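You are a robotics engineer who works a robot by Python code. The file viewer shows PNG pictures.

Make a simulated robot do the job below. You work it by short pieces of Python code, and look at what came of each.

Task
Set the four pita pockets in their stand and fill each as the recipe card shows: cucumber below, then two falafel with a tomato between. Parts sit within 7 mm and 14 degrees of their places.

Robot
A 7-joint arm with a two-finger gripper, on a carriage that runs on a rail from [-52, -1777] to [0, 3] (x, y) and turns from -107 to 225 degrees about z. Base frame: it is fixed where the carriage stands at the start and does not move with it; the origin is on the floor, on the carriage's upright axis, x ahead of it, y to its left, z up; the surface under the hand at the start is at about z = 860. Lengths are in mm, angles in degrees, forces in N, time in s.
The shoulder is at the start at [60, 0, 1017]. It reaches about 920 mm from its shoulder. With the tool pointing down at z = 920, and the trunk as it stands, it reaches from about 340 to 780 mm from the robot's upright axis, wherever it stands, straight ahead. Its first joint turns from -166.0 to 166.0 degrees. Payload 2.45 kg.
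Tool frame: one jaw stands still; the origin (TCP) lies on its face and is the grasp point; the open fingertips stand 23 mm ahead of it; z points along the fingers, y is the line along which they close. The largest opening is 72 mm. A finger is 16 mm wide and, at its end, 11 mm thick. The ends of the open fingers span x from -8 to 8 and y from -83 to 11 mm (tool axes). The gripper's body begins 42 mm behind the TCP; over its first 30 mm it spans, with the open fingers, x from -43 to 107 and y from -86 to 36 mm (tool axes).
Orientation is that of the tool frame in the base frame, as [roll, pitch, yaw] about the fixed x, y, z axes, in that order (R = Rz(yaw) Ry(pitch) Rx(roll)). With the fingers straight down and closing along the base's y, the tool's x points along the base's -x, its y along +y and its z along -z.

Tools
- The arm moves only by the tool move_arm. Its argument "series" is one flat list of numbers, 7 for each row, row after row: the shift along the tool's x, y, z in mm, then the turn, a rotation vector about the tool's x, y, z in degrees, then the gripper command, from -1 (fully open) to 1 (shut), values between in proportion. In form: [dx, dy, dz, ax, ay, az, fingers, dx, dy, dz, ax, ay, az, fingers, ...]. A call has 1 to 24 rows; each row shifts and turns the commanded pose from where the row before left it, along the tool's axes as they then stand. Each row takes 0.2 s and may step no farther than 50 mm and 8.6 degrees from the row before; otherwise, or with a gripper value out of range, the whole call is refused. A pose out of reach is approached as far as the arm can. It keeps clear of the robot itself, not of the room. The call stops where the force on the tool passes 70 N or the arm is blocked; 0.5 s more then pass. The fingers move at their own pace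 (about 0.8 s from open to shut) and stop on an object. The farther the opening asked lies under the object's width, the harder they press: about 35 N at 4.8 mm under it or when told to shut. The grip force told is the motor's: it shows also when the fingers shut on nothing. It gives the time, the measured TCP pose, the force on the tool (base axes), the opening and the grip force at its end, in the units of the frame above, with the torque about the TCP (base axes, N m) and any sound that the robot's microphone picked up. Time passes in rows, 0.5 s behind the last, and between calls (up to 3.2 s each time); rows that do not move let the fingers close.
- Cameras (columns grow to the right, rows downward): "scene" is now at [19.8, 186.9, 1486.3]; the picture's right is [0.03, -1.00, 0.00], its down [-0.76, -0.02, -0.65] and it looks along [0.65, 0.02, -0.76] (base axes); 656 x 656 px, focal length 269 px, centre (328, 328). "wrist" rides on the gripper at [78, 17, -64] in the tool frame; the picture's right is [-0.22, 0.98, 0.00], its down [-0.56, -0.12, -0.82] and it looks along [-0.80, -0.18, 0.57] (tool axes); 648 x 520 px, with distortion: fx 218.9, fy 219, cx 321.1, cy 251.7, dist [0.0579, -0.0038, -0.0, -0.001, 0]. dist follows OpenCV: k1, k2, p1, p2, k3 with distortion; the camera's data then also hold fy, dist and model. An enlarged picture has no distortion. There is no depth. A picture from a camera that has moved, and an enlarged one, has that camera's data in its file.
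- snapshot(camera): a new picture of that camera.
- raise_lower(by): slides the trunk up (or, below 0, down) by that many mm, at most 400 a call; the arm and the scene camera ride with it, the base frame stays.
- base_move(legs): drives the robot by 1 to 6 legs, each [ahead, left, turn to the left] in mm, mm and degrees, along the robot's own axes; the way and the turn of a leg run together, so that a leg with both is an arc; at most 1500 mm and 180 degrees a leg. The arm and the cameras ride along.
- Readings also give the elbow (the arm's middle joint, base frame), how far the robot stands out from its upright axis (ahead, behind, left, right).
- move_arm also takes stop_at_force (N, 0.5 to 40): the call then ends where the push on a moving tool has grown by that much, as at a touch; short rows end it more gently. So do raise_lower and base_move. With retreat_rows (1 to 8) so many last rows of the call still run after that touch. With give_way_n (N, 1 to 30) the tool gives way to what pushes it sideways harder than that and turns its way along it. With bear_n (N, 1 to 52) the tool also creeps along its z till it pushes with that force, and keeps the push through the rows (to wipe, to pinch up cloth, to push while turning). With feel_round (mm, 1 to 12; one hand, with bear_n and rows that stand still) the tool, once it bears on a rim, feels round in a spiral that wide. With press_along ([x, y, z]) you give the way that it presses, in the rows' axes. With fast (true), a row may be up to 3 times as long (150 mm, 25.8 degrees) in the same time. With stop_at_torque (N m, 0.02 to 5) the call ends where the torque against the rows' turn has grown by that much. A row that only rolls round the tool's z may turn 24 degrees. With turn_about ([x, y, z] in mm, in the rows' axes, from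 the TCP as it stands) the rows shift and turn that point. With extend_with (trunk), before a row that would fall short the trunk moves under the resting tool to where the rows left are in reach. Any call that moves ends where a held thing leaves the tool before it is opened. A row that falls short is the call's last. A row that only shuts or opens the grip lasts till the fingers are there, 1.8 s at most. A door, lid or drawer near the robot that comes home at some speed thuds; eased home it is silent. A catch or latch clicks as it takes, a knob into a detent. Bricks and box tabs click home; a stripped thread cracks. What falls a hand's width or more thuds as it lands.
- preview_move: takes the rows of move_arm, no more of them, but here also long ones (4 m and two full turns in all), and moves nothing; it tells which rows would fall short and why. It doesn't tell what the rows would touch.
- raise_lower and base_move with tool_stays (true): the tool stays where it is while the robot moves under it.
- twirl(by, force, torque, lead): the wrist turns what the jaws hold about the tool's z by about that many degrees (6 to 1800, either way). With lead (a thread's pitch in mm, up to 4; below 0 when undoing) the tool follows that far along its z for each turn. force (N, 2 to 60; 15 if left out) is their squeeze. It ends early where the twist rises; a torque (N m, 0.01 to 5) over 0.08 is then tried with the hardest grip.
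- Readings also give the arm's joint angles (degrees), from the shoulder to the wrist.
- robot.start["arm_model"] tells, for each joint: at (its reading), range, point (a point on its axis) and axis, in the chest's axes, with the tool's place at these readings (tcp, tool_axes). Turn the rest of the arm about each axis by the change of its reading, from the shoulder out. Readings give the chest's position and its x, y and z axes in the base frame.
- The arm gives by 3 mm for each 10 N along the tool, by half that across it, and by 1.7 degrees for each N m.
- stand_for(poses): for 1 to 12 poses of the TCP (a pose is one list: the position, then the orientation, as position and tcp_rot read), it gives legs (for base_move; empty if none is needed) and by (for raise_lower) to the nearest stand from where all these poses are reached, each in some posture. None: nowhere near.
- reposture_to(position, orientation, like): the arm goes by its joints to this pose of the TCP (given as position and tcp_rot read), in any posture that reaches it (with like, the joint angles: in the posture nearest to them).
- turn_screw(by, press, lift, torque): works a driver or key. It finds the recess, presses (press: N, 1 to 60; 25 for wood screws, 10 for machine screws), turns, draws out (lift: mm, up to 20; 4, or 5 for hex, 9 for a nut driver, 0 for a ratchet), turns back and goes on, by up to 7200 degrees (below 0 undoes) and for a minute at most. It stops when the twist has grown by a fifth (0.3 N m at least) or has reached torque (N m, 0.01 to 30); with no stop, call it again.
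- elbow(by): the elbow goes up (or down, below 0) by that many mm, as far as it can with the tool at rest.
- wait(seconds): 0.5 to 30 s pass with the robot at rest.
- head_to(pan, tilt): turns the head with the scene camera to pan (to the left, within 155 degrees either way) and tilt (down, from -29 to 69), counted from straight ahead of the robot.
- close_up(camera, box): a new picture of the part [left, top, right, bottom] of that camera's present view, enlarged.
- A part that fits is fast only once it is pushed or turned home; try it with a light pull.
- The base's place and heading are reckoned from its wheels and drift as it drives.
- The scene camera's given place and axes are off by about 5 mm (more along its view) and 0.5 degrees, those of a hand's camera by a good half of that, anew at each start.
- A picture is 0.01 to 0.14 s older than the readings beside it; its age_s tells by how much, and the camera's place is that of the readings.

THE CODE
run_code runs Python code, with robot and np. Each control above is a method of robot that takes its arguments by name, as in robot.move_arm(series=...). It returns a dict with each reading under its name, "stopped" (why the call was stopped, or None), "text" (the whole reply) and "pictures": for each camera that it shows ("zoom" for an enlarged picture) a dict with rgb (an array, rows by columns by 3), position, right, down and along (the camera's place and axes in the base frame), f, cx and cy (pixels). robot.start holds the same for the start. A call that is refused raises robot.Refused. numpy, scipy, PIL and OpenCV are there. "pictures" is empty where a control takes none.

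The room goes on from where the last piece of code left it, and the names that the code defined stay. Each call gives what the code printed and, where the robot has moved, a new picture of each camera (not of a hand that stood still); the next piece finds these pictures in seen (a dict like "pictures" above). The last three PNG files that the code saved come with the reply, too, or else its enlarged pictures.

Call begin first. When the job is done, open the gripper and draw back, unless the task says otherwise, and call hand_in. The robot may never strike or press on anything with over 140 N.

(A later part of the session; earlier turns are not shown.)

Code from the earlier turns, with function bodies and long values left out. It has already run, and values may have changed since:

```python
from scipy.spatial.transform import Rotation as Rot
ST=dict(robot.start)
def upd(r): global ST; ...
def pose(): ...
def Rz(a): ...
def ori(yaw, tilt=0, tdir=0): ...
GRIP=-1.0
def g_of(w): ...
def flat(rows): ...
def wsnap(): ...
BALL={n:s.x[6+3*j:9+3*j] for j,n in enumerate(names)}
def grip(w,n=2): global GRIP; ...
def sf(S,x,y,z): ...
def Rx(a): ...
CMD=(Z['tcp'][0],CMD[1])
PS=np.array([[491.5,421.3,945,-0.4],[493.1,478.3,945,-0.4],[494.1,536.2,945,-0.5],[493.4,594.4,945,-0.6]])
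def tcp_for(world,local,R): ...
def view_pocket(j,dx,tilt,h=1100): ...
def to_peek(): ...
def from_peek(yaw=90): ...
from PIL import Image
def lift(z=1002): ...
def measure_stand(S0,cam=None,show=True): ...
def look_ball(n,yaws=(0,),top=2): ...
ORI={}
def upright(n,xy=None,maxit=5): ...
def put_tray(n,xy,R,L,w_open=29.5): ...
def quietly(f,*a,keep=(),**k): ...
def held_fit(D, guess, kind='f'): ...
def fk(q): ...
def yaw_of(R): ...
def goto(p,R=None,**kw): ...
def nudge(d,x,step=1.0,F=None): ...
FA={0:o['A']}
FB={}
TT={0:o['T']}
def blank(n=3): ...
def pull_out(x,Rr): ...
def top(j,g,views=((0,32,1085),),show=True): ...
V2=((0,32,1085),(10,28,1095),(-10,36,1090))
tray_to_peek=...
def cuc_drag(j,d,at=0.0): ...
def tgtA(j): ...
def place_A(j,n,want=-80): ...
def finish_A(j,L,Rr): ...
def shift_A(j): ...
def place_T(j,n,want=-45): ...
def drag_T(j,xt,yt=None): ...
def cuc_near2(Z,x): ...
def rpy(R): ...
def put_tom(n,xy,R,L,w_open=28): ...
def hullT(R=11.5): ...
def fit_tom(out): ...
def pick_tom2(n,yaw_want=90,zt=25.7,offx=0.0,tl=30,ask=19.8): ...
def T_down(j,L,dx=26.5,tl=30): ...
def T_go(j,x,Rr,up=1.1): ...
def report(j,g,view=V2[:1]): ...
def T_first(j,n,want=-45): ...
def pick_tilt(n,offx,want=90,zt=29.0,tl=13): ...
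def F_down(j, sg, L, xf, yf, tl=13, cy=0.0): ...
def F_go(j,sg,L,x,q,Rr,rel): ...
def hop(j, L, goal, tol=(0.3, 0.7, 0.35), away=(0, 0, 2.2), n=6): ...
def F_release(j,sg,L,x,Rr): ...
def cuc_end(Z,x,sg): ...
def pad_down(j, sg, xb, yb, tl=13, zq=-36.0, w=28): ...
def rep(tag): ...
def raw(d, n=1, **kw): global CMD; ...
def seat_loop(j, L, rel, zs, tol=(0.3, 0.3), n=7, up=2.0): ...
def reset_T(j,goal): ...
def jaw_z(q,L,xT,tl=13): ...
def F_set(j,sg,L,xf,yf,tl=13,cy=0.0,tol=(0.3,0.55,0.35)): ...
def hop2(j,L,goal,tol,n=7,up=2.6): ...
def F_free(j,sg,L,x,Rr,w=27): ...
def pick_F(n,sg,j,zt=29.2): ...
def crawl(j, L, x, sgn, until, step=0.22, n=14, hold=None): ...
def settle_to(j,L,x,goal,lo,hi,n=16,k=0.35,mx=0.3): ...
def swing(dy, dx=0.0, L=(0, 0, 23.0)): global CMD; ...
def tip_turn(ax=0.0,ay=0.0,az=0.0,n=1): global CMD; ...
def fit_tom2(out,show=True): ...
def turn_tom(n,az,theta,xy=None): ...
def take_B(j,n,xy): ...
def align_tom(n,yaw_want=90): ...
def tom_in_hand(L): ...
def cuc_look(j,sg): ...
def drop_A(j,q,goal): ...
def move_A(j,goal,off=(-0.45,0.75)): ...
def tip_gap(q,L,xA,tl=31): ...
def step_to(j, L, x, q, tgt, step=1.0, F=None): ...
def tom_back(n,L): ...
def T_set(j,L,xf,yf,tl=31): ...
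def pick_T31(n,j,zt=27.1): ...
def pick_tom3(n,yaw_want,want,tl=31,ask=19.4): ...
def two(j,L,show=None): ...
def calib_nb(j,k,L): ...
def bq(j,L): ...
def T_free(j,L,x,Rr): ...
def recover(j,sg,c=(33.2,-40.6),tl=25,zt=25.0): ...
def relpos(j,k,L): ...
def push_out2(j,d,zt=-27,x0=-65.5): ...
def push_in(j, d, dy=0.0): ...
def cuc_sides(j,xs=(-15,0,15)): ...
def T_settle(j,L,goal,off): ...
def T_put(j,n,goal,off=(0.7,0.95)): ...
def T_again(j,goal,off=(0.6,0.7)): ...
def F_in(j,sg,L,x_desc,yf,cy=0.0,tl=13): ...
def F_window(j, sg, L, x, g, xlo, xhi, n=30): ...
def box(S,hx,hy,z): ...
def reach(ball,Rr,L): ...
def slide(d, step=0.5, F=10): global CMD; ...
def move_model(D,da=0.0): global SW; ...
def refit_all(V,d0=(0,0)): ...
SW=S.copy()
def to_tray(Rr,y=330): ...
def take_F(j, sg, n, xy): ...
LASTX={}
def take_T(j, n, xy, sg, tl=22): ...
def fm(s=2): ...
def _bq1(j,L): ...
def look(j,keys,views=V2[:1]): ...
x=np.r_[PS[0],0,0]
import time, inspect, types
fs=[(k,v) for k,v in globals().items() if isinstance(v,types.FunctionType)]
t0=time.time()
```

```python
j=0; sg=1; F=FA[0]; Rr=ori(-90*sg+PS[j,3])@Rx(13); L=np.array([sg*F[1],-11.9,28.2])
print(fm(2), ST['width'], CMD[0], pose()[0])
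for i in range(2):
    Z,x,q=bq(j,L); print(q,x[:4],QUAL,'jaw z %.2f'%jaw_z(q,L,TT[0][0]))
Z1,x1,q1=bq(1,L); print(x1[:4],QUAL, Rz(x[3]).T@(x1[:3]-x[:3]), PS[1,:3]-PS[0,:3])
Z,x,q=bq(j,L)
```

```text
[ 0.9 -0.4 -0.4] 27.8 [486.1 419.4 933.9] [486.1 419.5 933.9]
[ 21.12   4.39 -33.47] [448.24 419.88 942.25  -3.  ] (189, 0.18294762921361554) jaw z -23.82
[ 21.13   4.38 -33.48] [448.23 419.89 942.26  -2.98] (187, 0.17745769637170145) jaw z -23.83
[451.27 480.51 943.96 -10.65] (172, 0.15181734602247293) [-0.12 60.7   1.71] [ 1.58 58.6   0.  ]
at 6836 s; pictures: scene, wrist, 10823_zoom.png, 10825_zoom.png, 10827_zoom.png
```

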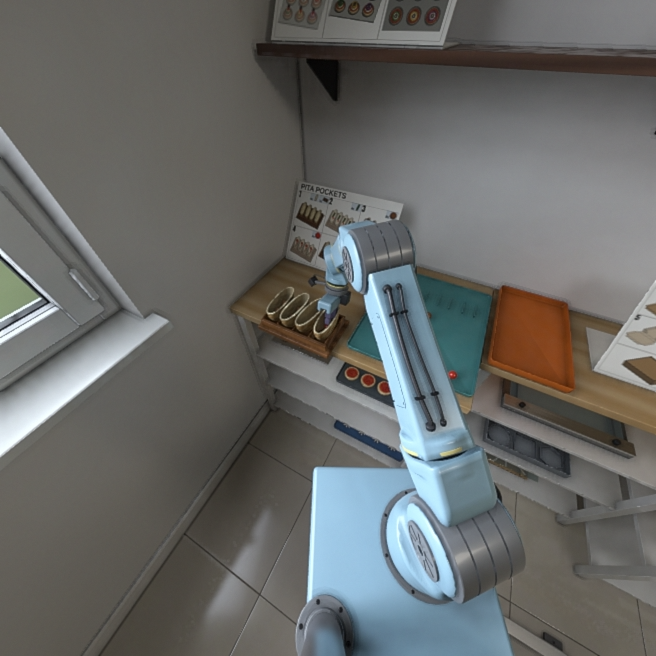

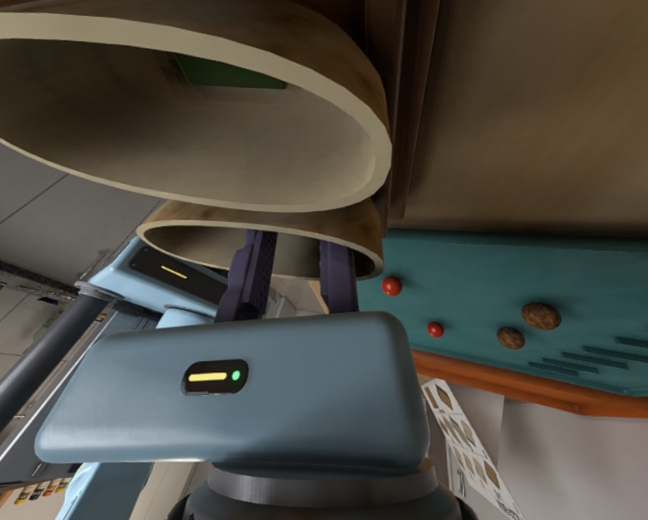

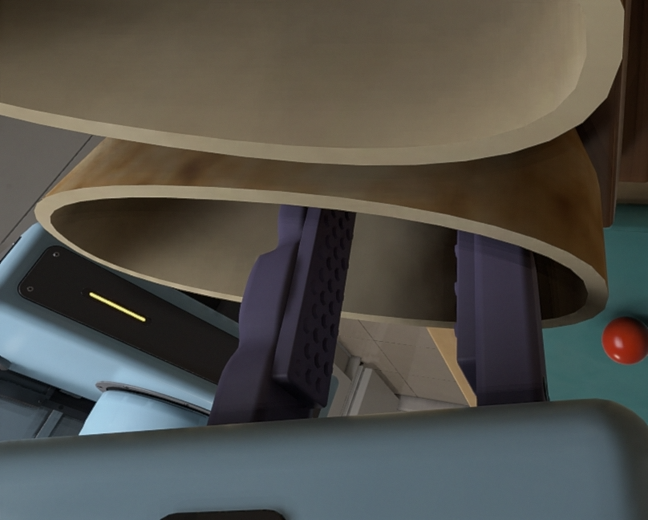

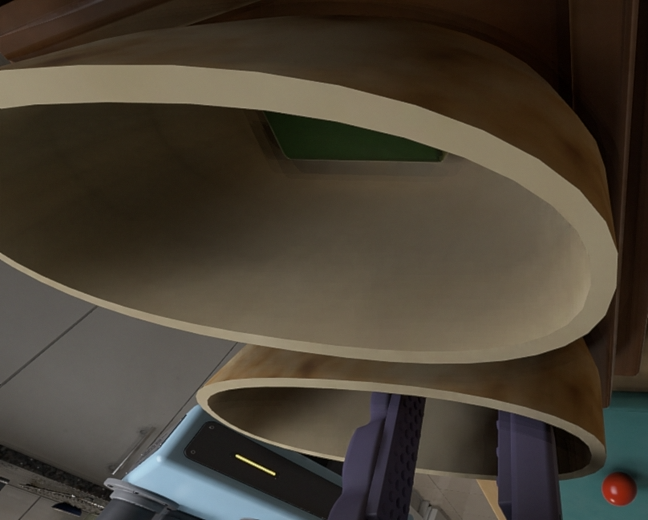

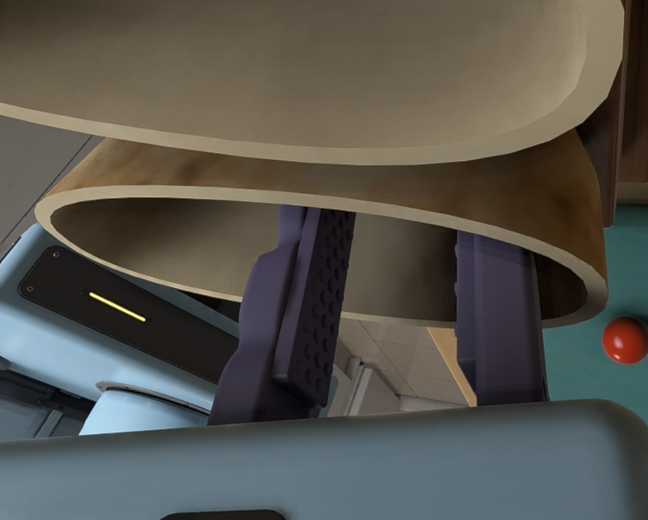

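```python
r=grip(21.3); print(r['grasp_force'],r['width'])
assert r['grasp_force']>5 and r['width']>22.2
nudge([0,0,14],x,step=2); print(ST['grasp_force'],ST['width']); assert ST['grasp_force']>4; nudge([-sg*3,0,28],x,step=6); quietly(lift); to_tray(Rr); yw=-45
Zh,o_,d,X,qq=held_fit(26.65,L); print(X,qq)
quietly(put_tray,'f7',(590,40),ori(yw)@Rx(13),np.array([L[0],-11.9,28.6]),w_open=28)
vs,Rb=quietly(look_ball,'f7',(yw,),top=1); print(Rb[:,2],BALL['f7'])
if Rb[2,2]<0.98: quietly(upright,'f7',keep=('==',))
```

```text
grip ask 21.3 -> 23.1 gf 12.6 F [-1.0, -0.8, -0.2] None
12.6 23.1
12.8 23.1
[ 36.31  -7.2  -10.51] 0.2369515567094341
[-0. -0.  1.] [588.88  44.19 876.2 ]
at 6855 s; pictures: scene, wrist, 10836_zoom.png, 10845_zoom.png
```

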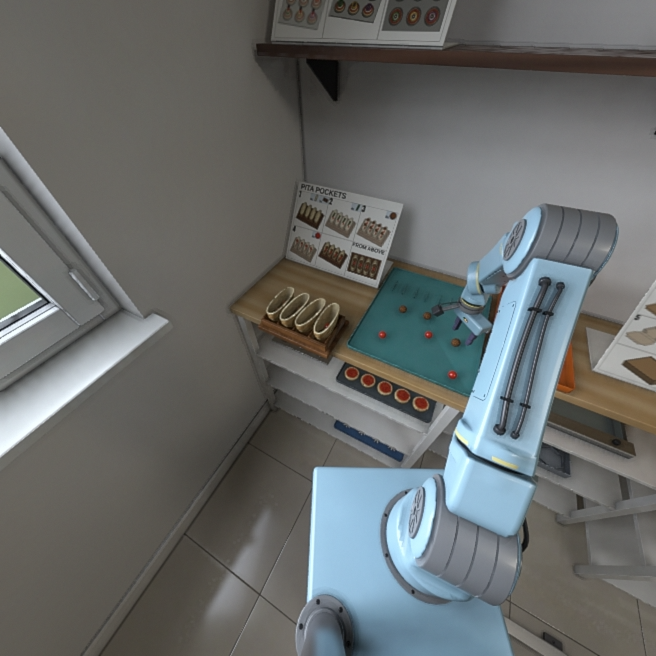

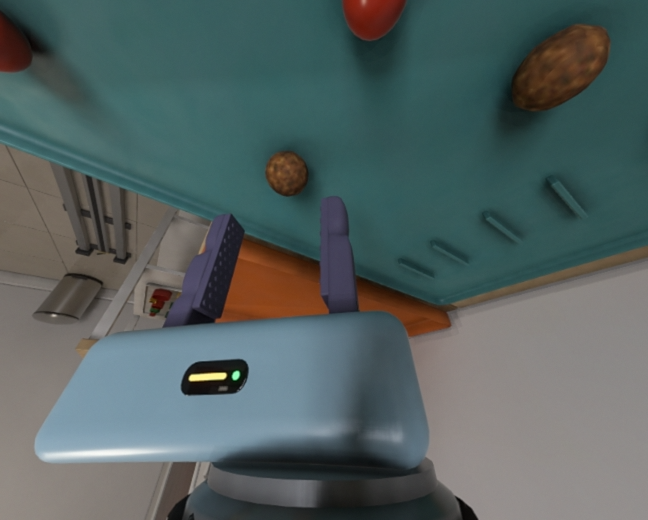

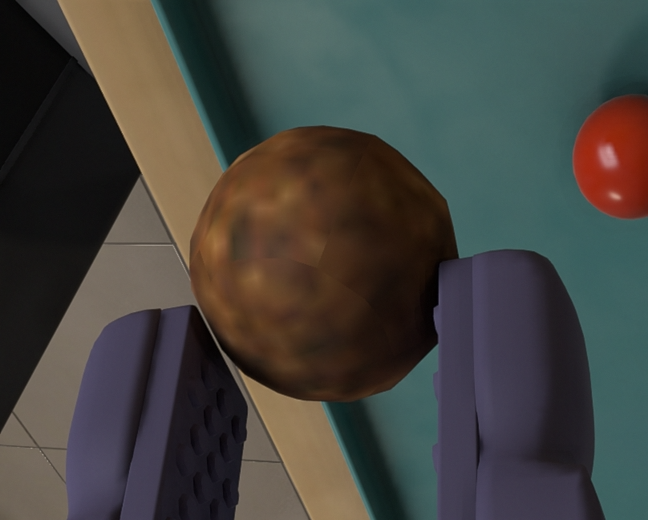

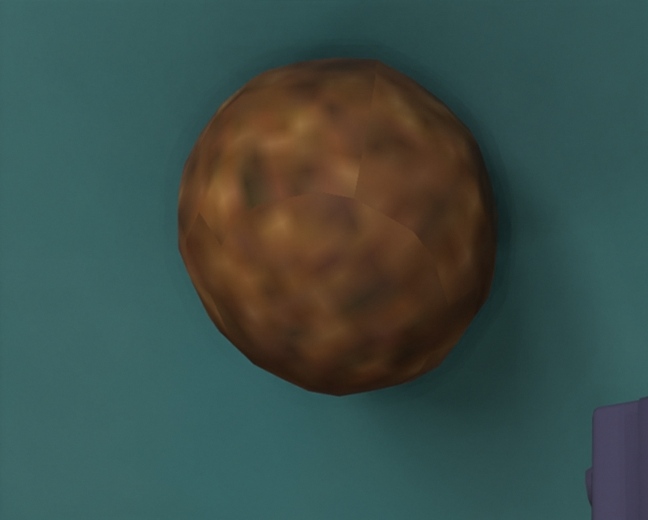

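```python
tray_to_peek(); o=look(0,'T'); print(o,PS[0],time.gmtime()[3:6])
```

```text
pocket 0 T x -2.72 y -5.61 yaw 0 q 0.14 (sd 0.00)
{'T': array([-2.72, -5.61,  0.  ,  0.14])} [451.37 423.24 945.    -0.58] (10, 41, 42)
at 6864 s; pictures: scene, wrist, top.png
```

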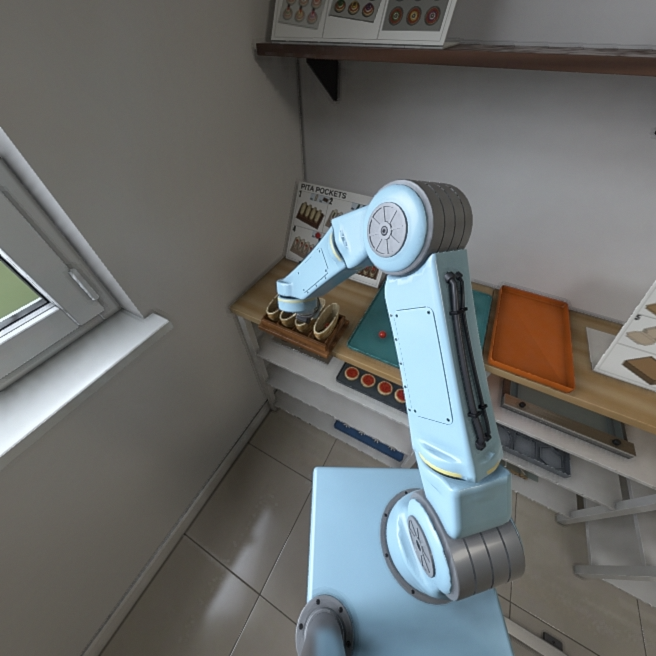

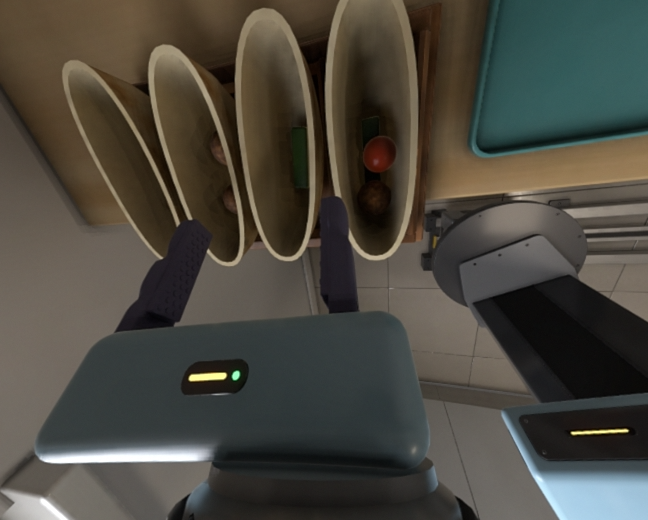

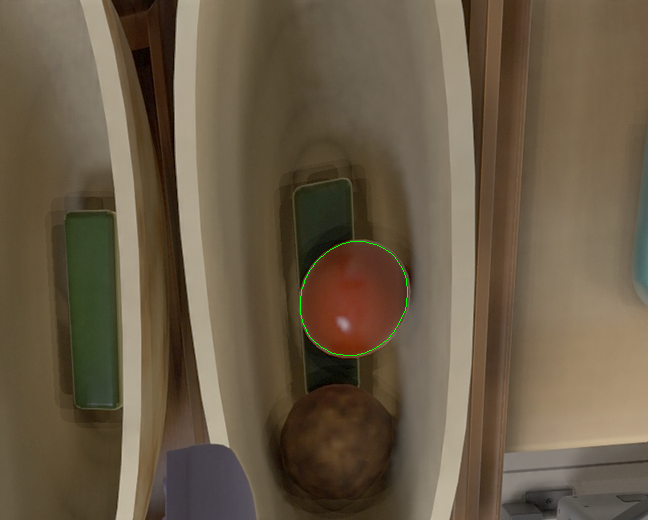

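```python
quietly(from_peek,0); print(take_T(0,'t2',(585,272),-1)); print(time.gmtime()[3:6])
```

```text
pre [  4.11  -4.78 -24.1 ]
mid False [0.0, 0.3, -0.3]
[ -0.35  -4.39 -33.01]
!! weak (139, 0.10598149581594977)
in False seen [  2.35  -2.84 -36.8 ] reckoned [ -0.75  -5.27 -37.63] [-0.2, -0.3, -0.1]
grip ask 19.8 -> 21.7 gf 16.2 F [-0.1, -0.4, -0.2] None
held 21.7 16.2
1.6465691779158553 [583.91 280.92 874.8 ]
   (rms, tilt, azimuth, offset) [(0.17, 0, 156.0, -0.14), (0.46, 36.4, 155.0, -0.67), (0.52, 90, 177.0, 0.11), (0.81, 64.9, 90.0, -1.31)]
   meas [23.1 22.3 21.4 22.2 22.8 22.2 21.4 22.4 23. ]
   best [23.  22.4 21.5 22.7 23.  22.4 21.5 22.7 23. ]
   next [23.6 22.6 21.7 23.1 23.7 23.3 22.2 23.  23.7]
(0.17, 0, 156.0, -0.14)
(10, 43, 49)
at 6947 s; pictures: scene, wrist, pita.png
```

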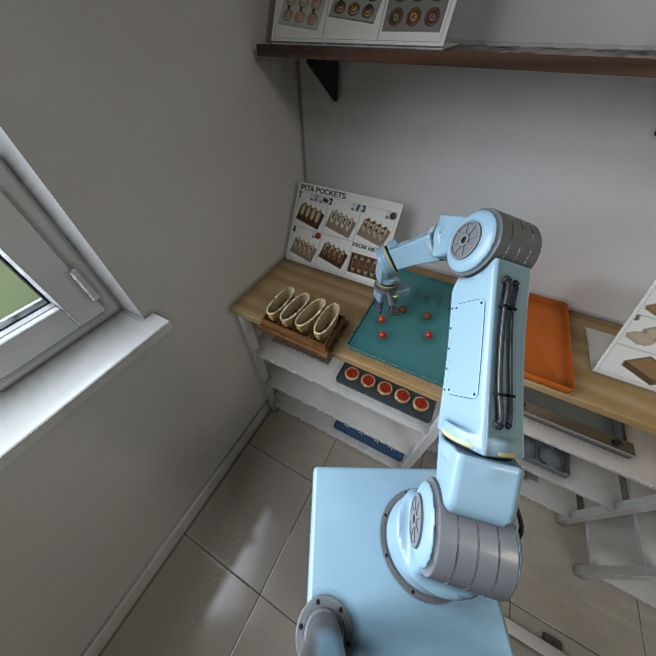

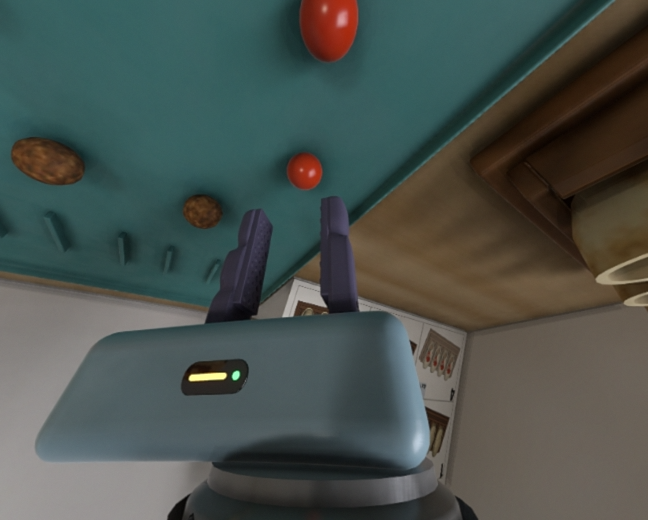

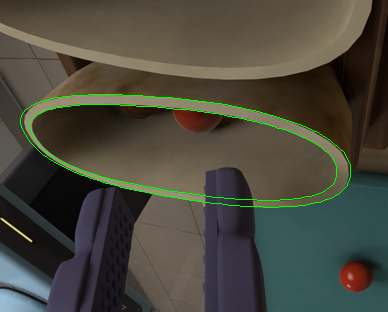

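```python
tray_to_peek(); o=top(0,{'B':(-33,0)},V2[:1]); Z,x=quietly(view_pocket,0,*V2[0]); PS[0,:2]=x[:2]; PS[0,3]=x[3]; LASTX.clear(); print(PS[0])
quietly(from_peek,0); res=recover(0,-1,c=(32.9,-40.2)); print(res)
if res is not None:
    Rr,L=res; quietly(put_tray,'f3',(660,70),ori(-45)@Rx(22),L,w_open=30)
    vs,Rb=quietly(look_ball,'f3',(-45,),top=1); print(Rb[:,2],BALL['f3'])
print(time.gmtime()[3:6])
```

```text
pocket 0 B x -34.04 y 2.16 yaw 9 q 0.37 (sd 0.00)
[451.05 423.59 945.    -0.59]
!! weak (293, 0.22007745640749654)
!! weak (244, 0.2509675329276929)
!! weak (242, 0.2504430677273967)
!! weak (248, 0.2343873447475483)
pre [-26.84  -0.02 -26.29]
mid False [0.3, -0.4, 0.0]
!! weak (217, 0.24534118637859473)
in True seen [-33.56  -1.13 -39.26] reckoned [-34.32  -0.46 -39.71] [0.0, 0.1, 0.7]
grip ask 22.2 -> 24.3 gf 17.4 F [-0.2, 0.4, 0.3] None
held 24.3 17.0
(array([[ 0.01,  0.91, -0.42],
       [ 1.  , -0.01,  0.  ],
       [ 0.  , -0.42, -0.91]]), array([  0.  , -12.15,  26.2 ]))
[-0.52 -0.73  0.44] [663.21  67.59 876.2 ]
(10, 45, 20)
at 6995 s; pictures: scene, wrist, top.png, pita.png
```

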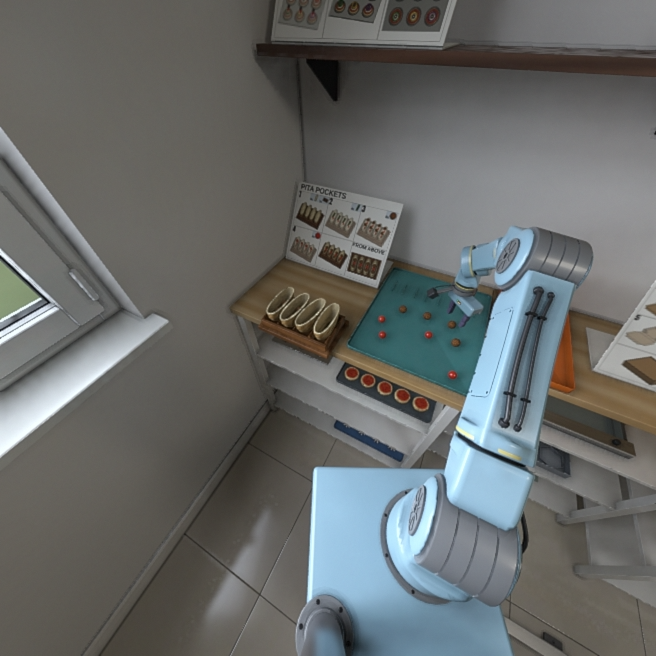

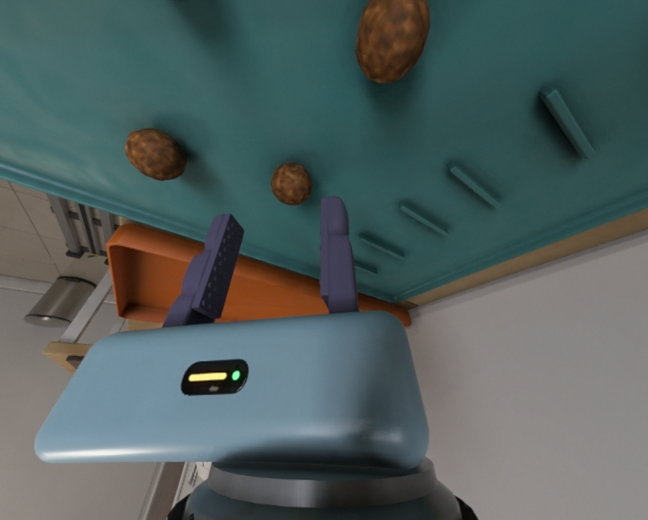

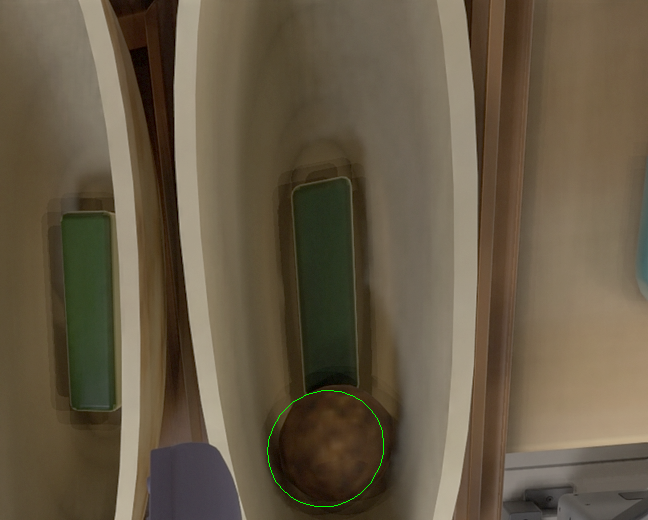

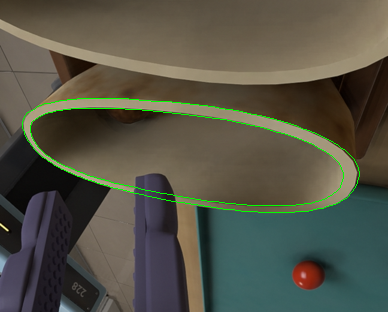

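```python
quietly(upright,'f3',keep=('==',)); print(BALL['f3'],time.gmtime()[3:6])
print(ORI.keys() if 'ORI' in globals() else None)
```

```text
== f3 lat -26 turn 27
== f3 lat -53 turn 35
[664.63  68.54 876.2 ] (10, 48, 33)
dict_keys(['f5', 'f6', 'f8', 'f3', 'f7', 'f1', 'f2'])
at 7036 s; pictures: scene, wrist, 11046_zoom.png, 11059_zoom.png, 11062_zoom.png
```

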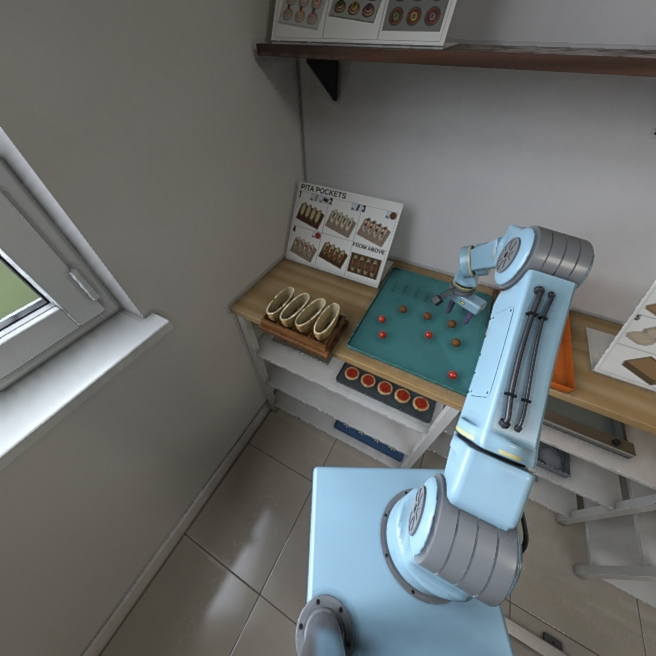

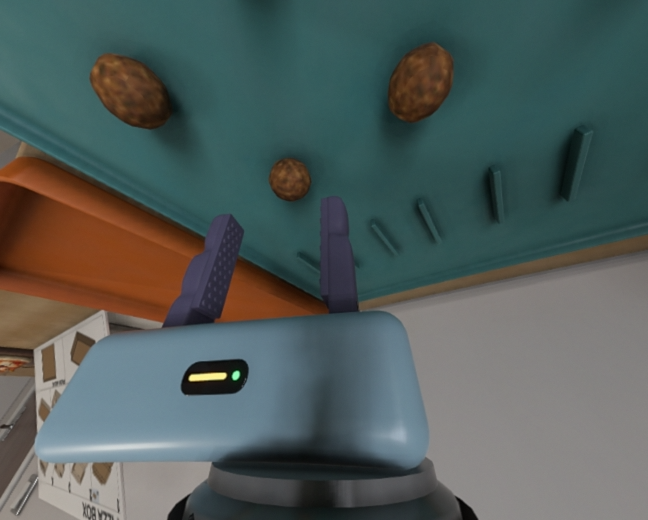

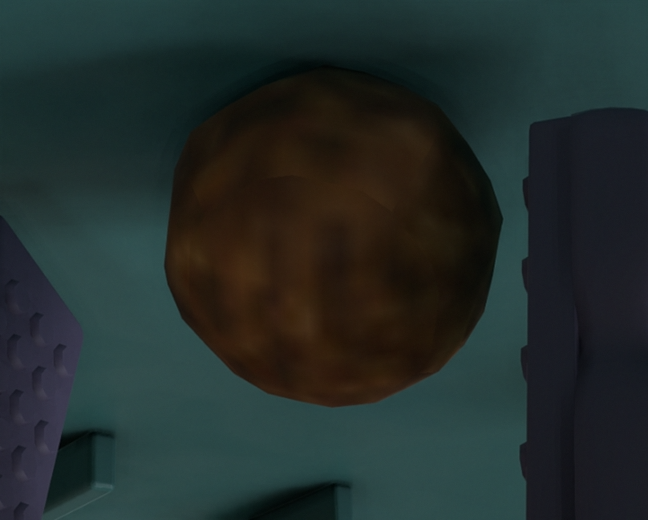

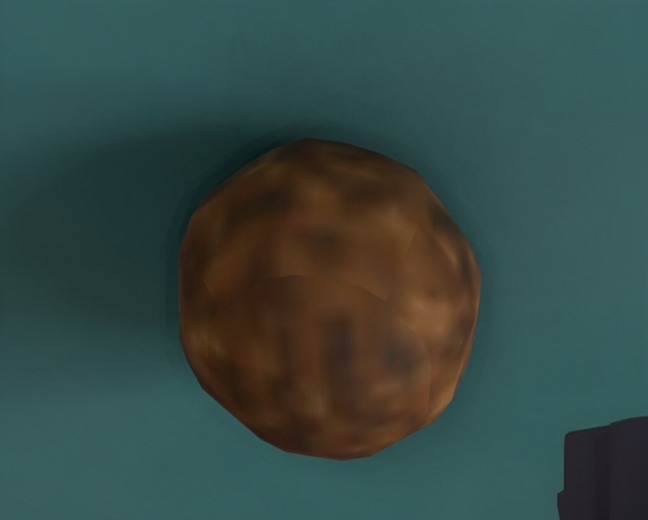

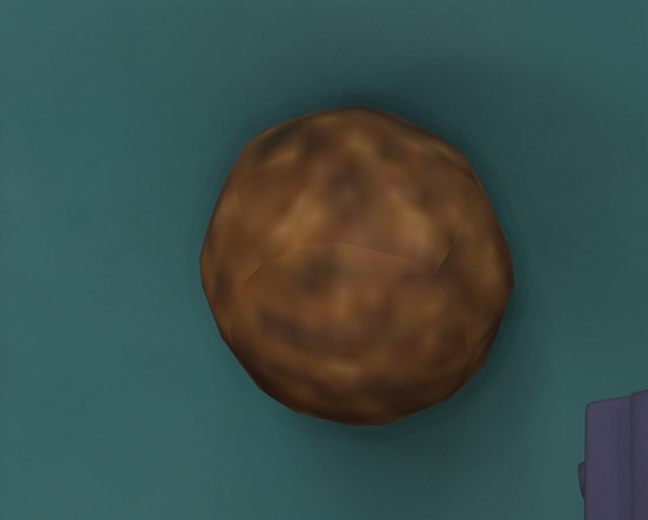

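```python
print(ORI['f3'][:,2]); tray_to_peek(); take_B(2,'f5',(520,100)); print(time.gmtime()[3:6])
tray_to_peek(); take_B(3,'f6',(515,180)); print(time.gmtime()[3:6])
```

```text
[ 0. -0.  1.]
pocket 2 A x 19.24 y -1.67 yaw 0 q 0.77 (sd 0.00)  B x -21.08 y -0.73 yaw 1 q 0.66 (sd 0.00)
!! weak (250, 0.20755548978721655)
!! weak (254, 0.21313665023987188)
!! weak (259, 0.2080089198279816)
pre [-26.24  -1.24 -22.29]
mid False [0.0, -0.6, -0.1]
!! weak (236, 0.20449541363906187)
[-24.12  -0.7  -31.01]
!! weak (214, 0.2222399866154514)
in False seen [-21.34  -0.06 -35.72] reckoned [-21.29  -1.58 -36.15] [0.3, 0.1, -0.6]
grip ask 22.2 -> 23.6 gf 12.3 F [0.1, 0.5, 0.7] None
held 23.6 12.0
ball [520.61 102.45 876.2 ] D 26.69 q 0.014
   corr 0.77 overlap 1.00 pole [0.02 0.01 1.  ] tilt 1 yaw 140
[0.02 0.01 1.  ] [520.61 102.45 876.2 ]
(10, 50, 24)
pocket 3 A x 19.90 y -1.35 yaw -0 q 0.63 (sd 0.00)  B x -20.26 y -0.43 yaw 2 q 0.76 (sd 0.00)
!! weak (271, 0.21409598428171436)
!! weak (255, 0.23349887529154492)
!! weak (258, 0.21961222477727188)
!! weak (256, 0.2325071646882069)
pre [-25.24  -0.64 -21.72]
mid False [0.3, 0.8, 0.2]
!! weak (238, 0.21151751035050714)
[-23.22   0.05 -31.05]
!! weak (225, 0.23777125335795538)
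in False seen [-21.06  -1.38 -35.18] reckoned [-20.56  -1.73 -36.11] [-0.2, 0.6, -1.0]
grip ask 22.2 -> 23.1 gf 8.8 F [-0.2, 0.0, 0.9] None
Traceback (most recent call last):
  File "code380", line 2, in <module>
    tray_to_peek(); take_B(3,'f6',(515,180)); print(time.gmtime()[3:6])
                    ~~~~~~^^^^^^^^^^^^^^^^^^
  File "code317", line 8, in take_B
    r=grip(22.2); assert r['grasp_force']>5 and r['width']>23.2; pull_out(x,Rr)
                         ^^^^^^^^^^^^^^^^^^^^^^^^^^^^^^^^^^^^^^
AssertionError
at 7103 s; pictures: scene, wrist, top.png, pita.png
```

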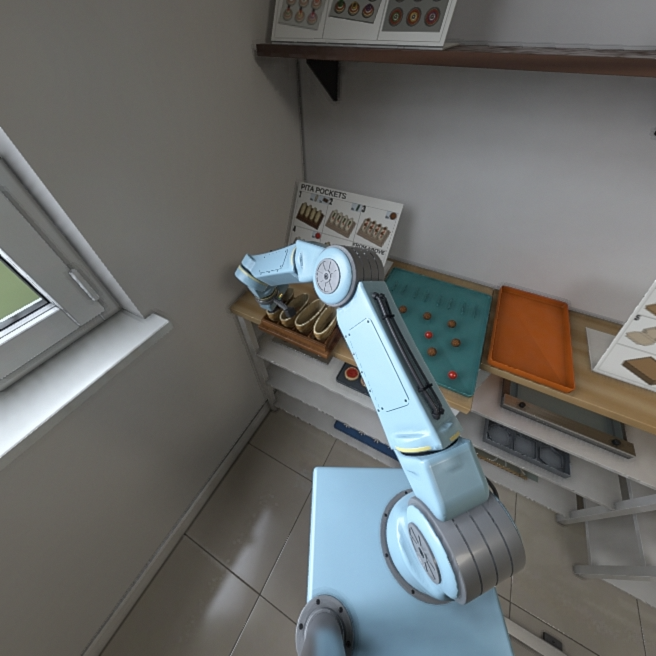

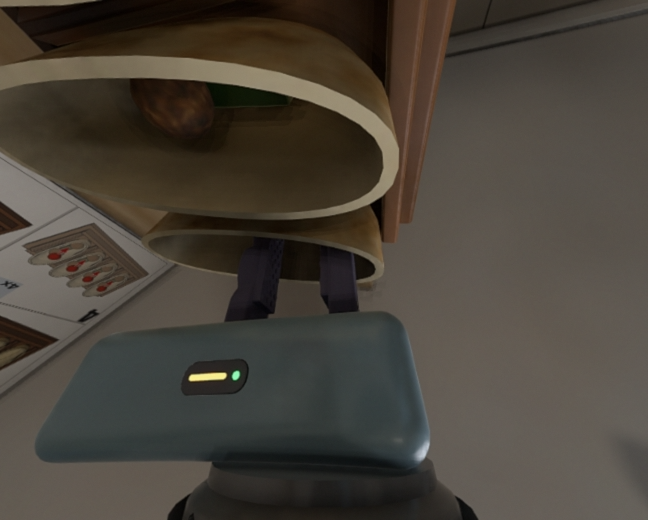

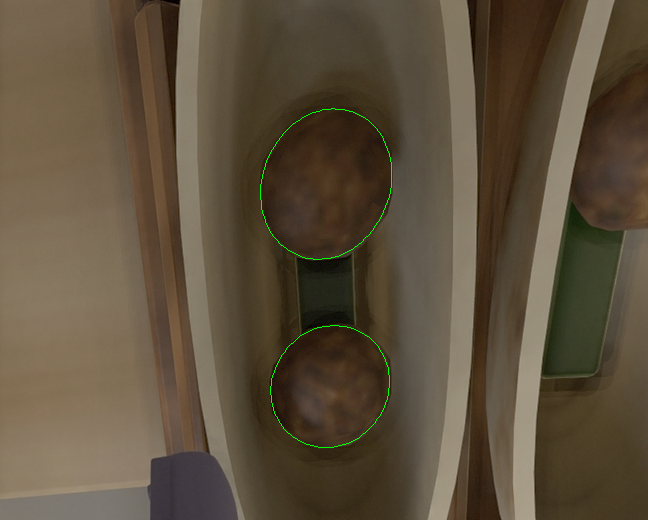

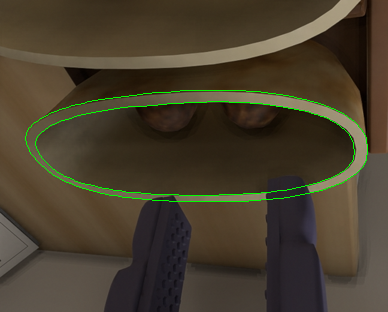

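```python
j=3; Rr=ori(90+PS[j,3])@Rx(14); L=np.array([-FB[j][1]*0.8,-12.45,26.3]); x=PS[3].copy()
pull_out(x,Rr)
quietly(goto,[CMD[0][0],CMD[0][1],1010],Rr,gain=0.15,quiet=True); quietly(goto,[540,330,1010],Rr,gain=0.15,quiet=True)
quietly(put_tray,'f6',(515,180),Rr,np.array([L[0],-12.0,27.3]),w_open=30)
vs,Rb=look_ball('f6',(90,),top=1); print(Rb[:,2],BALL['f6'])
tray_to_peek(); S,off=measure_stand(SW); SW=S.copy(); OFF_A=off.copy(); print(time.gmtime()[3:6])
```

```text
held 23.1 8.9
ball [516.81 183.93 876.2 ] D 26.93 q 0.009
   corr 0.82 overlap 0.98 pole [ 0.   -0.01  1.  ] tilt 1 yaw 55
[ 0.   -0.01  1.  ] [516.81 183.93 876.2 ]
stand [449.87 507.84  -1.92   1.02] res 6.4 match [0.55 0.81 0.4  0.36 0.83 0.9 ]
[[ 3.45  0.56  1.06]
 [ 3.91  0.62 -7.63]
 [ 0.8  -1.1  -4.25]
 [ 3.15 -1.82  1.12]]
(10, 52, 35)
at 7129 s; pictures: scene, wrist, ends.png
```

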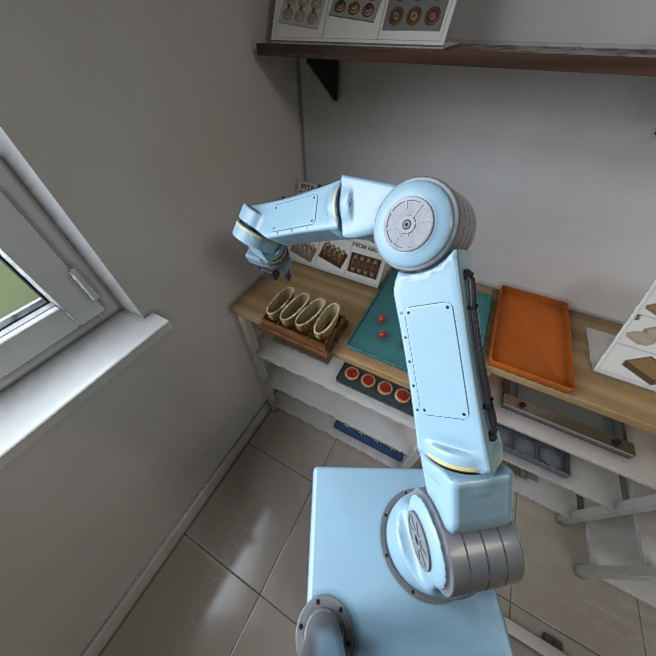

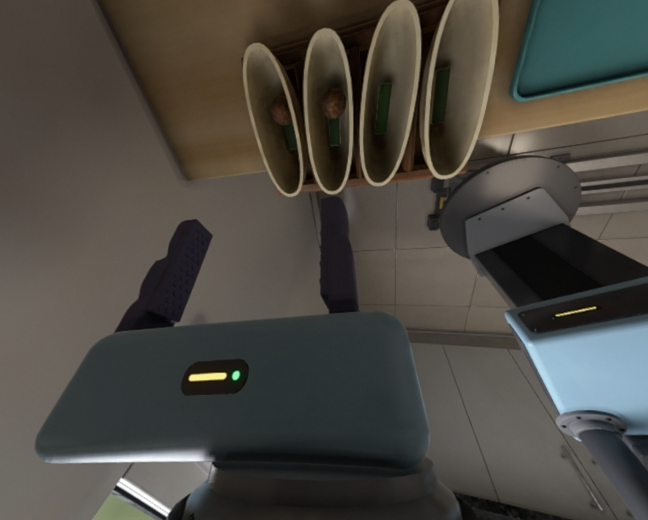

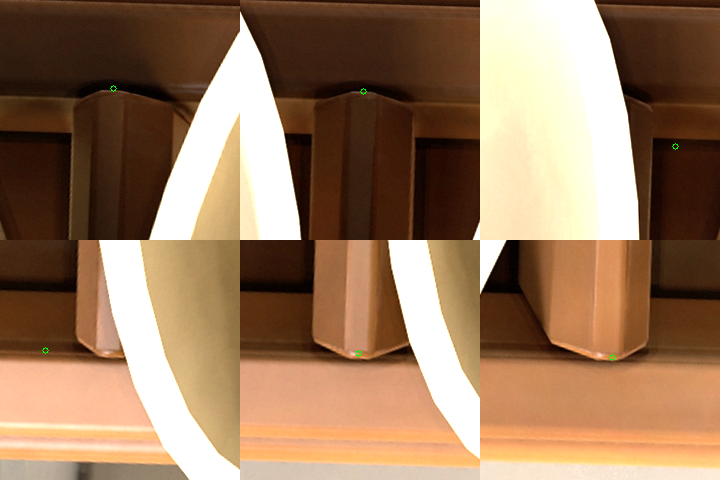

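```python
LE=np.array([-8,0,23.])
def to_push():
    quietly(from_peek,0); Rs=ori(SW[2],15,SW[2])
    quietly(goto,tcp_for(sf(SW,-110,36,985),LE,Rs),Rs,g=g_of(72),gain=0.15,quiet=True)
    r=quietly(goto,tcp_for(sf(SW,-95,36,925),LE,Rs),Rs,step=10,gain=0.1,quiet=True,stop_at_force=4); assert not r['stopped']
    r=quietly(goto,tcp_for(sf(SW,-79,36,891),LE,Rs),Rs,step=4,gain=0.1,quiet=True,stop_at_force=4); assert not r['stopped']
    ex=Rz(SW[2])[:,0]; r=quietly(goto,CMD[0]+ex*12,Rs,step=0.6,gain=0,quiet=True,stop_at_force=3)
    p,R=pose(); c=Rz(SW[2]).T@(p+R@LE-np.r_[SW[:2],0]); print('touch',bool(r['stopped']),c,r['wrist_force']); return c
def push_arc(d,da,az,step):
    # push the stand by d along azimuth az, and turn the hand by da about the stand's middle on the way
    global CMD
    p,R=CMD; n=int(np.ceil(d/step)); assert n<=24; rows=[]; c0=np.r_[SW[:2],0]; e=Rz(az)[:,0]; pp,RR=p,R
    for i in range(1,n+1):
        Q=Rz(da*i/n); p1=c0+e*d*i/n+Q@(p-c0); R1=Q@R
        rows.append(list(RR.T@(p1-pp))+list(np.degrees(Rot.from_matrix(RR.T@R1).as_rotvec()))+[GRIP]); pp,RR=p1,R1
    r=upd(robot.move_arm(series=flat(rows),stop_at_force=16)); CMD=(pp,RR) if not r['stopped'] else pose()
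    print('pushed',r['stopped'],r['wrist_force'],r['position']); assert not r['stopped']; move_model(e[:2]*d,da)
def from_push():
    ex=Rz(SW[2])[:,0]; p,R=CMD
    quietly(goto,p-ex*8,R,step=2,gain=0,quiet=True); quietly(goto,p-ex*25+[0,0,35],R,step=8,gain=0.1,quiet=True); quietly(goto,p-ex*35+[0,0,105],R,step=20,gain=0.1,quiet=True)
    quietly(to_peek); R=ori(180,25,10); quietly(goto,tcp_for([SW[0]+6,SW[1]-8,1200],[84,18,-65],R),R,gain=0.15,g=g_of(72),quiet=True)
    LASTX.clear(); refit_all(wsnap(),(-2,0))
c=to_push(); assert -73<c[0]<-66
push_arc(42,3.0,3.0,4.0); from_push(); S,off=measure_stand(SW); print(off-OFF_A); print(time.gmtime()[3:6])
```

```text
touch True [-72.28  37.34 891.45] [-0.3, -0.3, -0.2]
pushed stopped in row 5: the force on the tool changed by as much as was asked; the commanded pose now lies on the row's line, as far along as the tool got [-2.5, -0.4, 0.9] [371.1, 547.6, 913.5]
Traceback (most recent call last):
  File "code382", line 24, in <module>
    push_arc(42,3.0,3.0,4.0); from_push(); S,off=measure_stand(SW); print(off-OFF_A); print(time.gmtime()[3:6])
    ~~~~~~~~^^^^^^^^^^^^^^^^
  File "code382", line 17, in push_arc
    print('pushed',r['stopped'],r['wrist_force'],r['position']); assert not r['stopped']; move_model(e[:2]*d,da)
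                                                                        ^^^^^^^^^^^^^^^^
AssertionError
at 7146 s; pictures: scene, wrist
```

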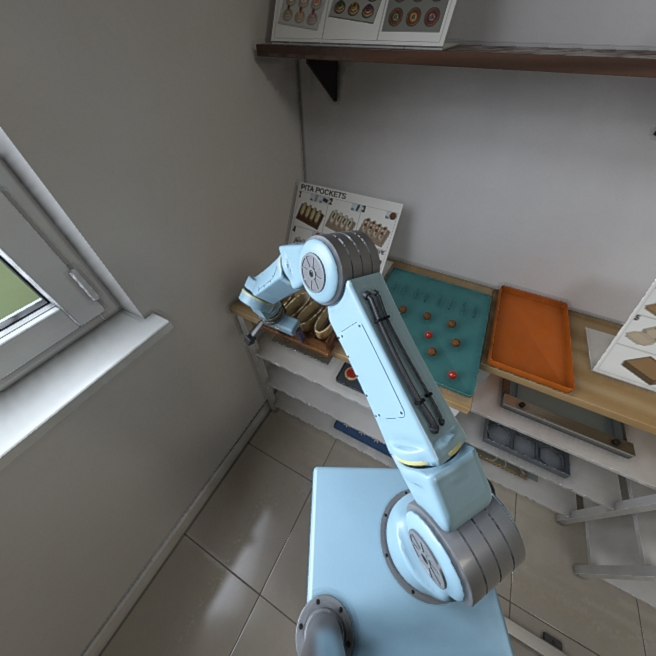

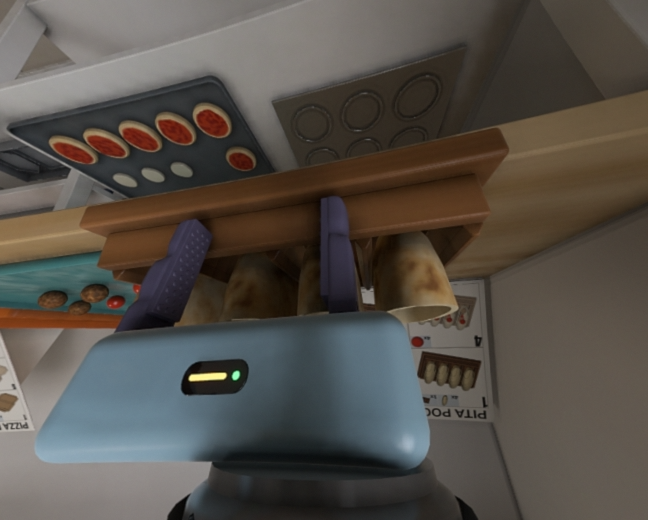

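```python
def hand_S():
    # the stand's place as the two fingertips give it
    p,R=pose(); ya=yaw_of(R); q=p+R@LE; v=Rz(ya)@np.array([70.3,-37.3,0]); return np.array([q[0]+v[0],q[1]+v[1],ya])
print(hand_S(),SW, fm(1))
for i in range(4):
    r=raw(Rz(2)[:,0]*2.0,n=3,stop_at_force=14); print(r['stopped'],hand_S(),r['wrist_force'],r.get('wrist_torque'),fm(0.6))
    if r['stopped']: CMD=pose(); break
```

```text
[453.75 507.92  -1.61] [449.87 507.84  -1.92] [-2.2 -0.3 -0.6]
None [452.49 506.67  -1.37] [-6.4, 0.4, -1.0] None [-5.9  0.4  0.3]
None [454.22 508.53  -1.47] [-9.3, 1.5, 2.8] None [-8.6  0.6  1. ]
None [454.12 508.38  -1.6 ] [-14.9, -1.0, 2.6] None [-13.9   0.    1.3]
None [454.19 508.38  -1.6 ] [-15.6, -0.3, 1.0] None [-17.    0.7   1.7]
at 7152 s; pictures: scene, wrist
```

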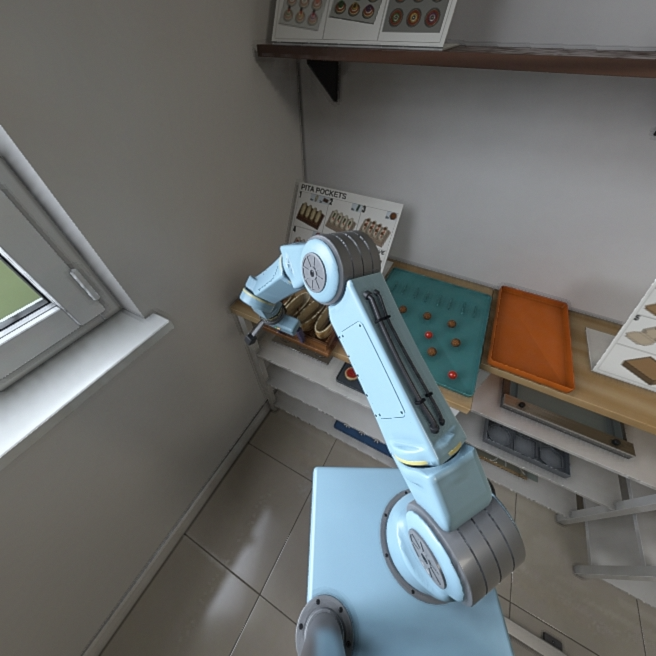

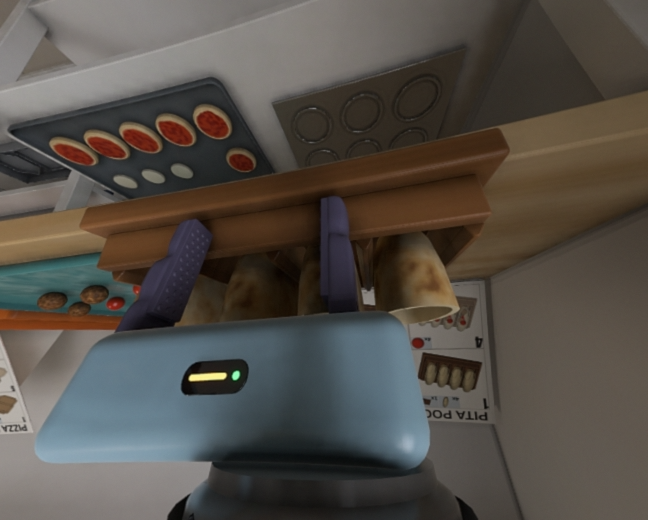

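```python
r=raw(-Rz(2)[:,0]*9.0,n=6); print(hand_S(),fm(0.6))
a=robot.close_up(camera='wrist',box=[430,80,560,200]); b=robot.close_up(camera='wrist',box=[50,170,170,280]); c=robot.close_up(camera='scene',box=[240,280,370,380])
def br(im,g=2.0): return np.clip(255*(im/255.)**0.6*1.2,0,255).astype(np.uint8)
for k,im in (('a',a),('b',b),('c',c)): Image.fromarray(br(im['pictures']['zoom']['rgb'])).save(k+'.png')
```

```text
[453.96 507.75  -1.09] [-1.1  0.3 -1.2]
at 7154 s; pictures: scene, wrist, a.png, b.png, c.png
```

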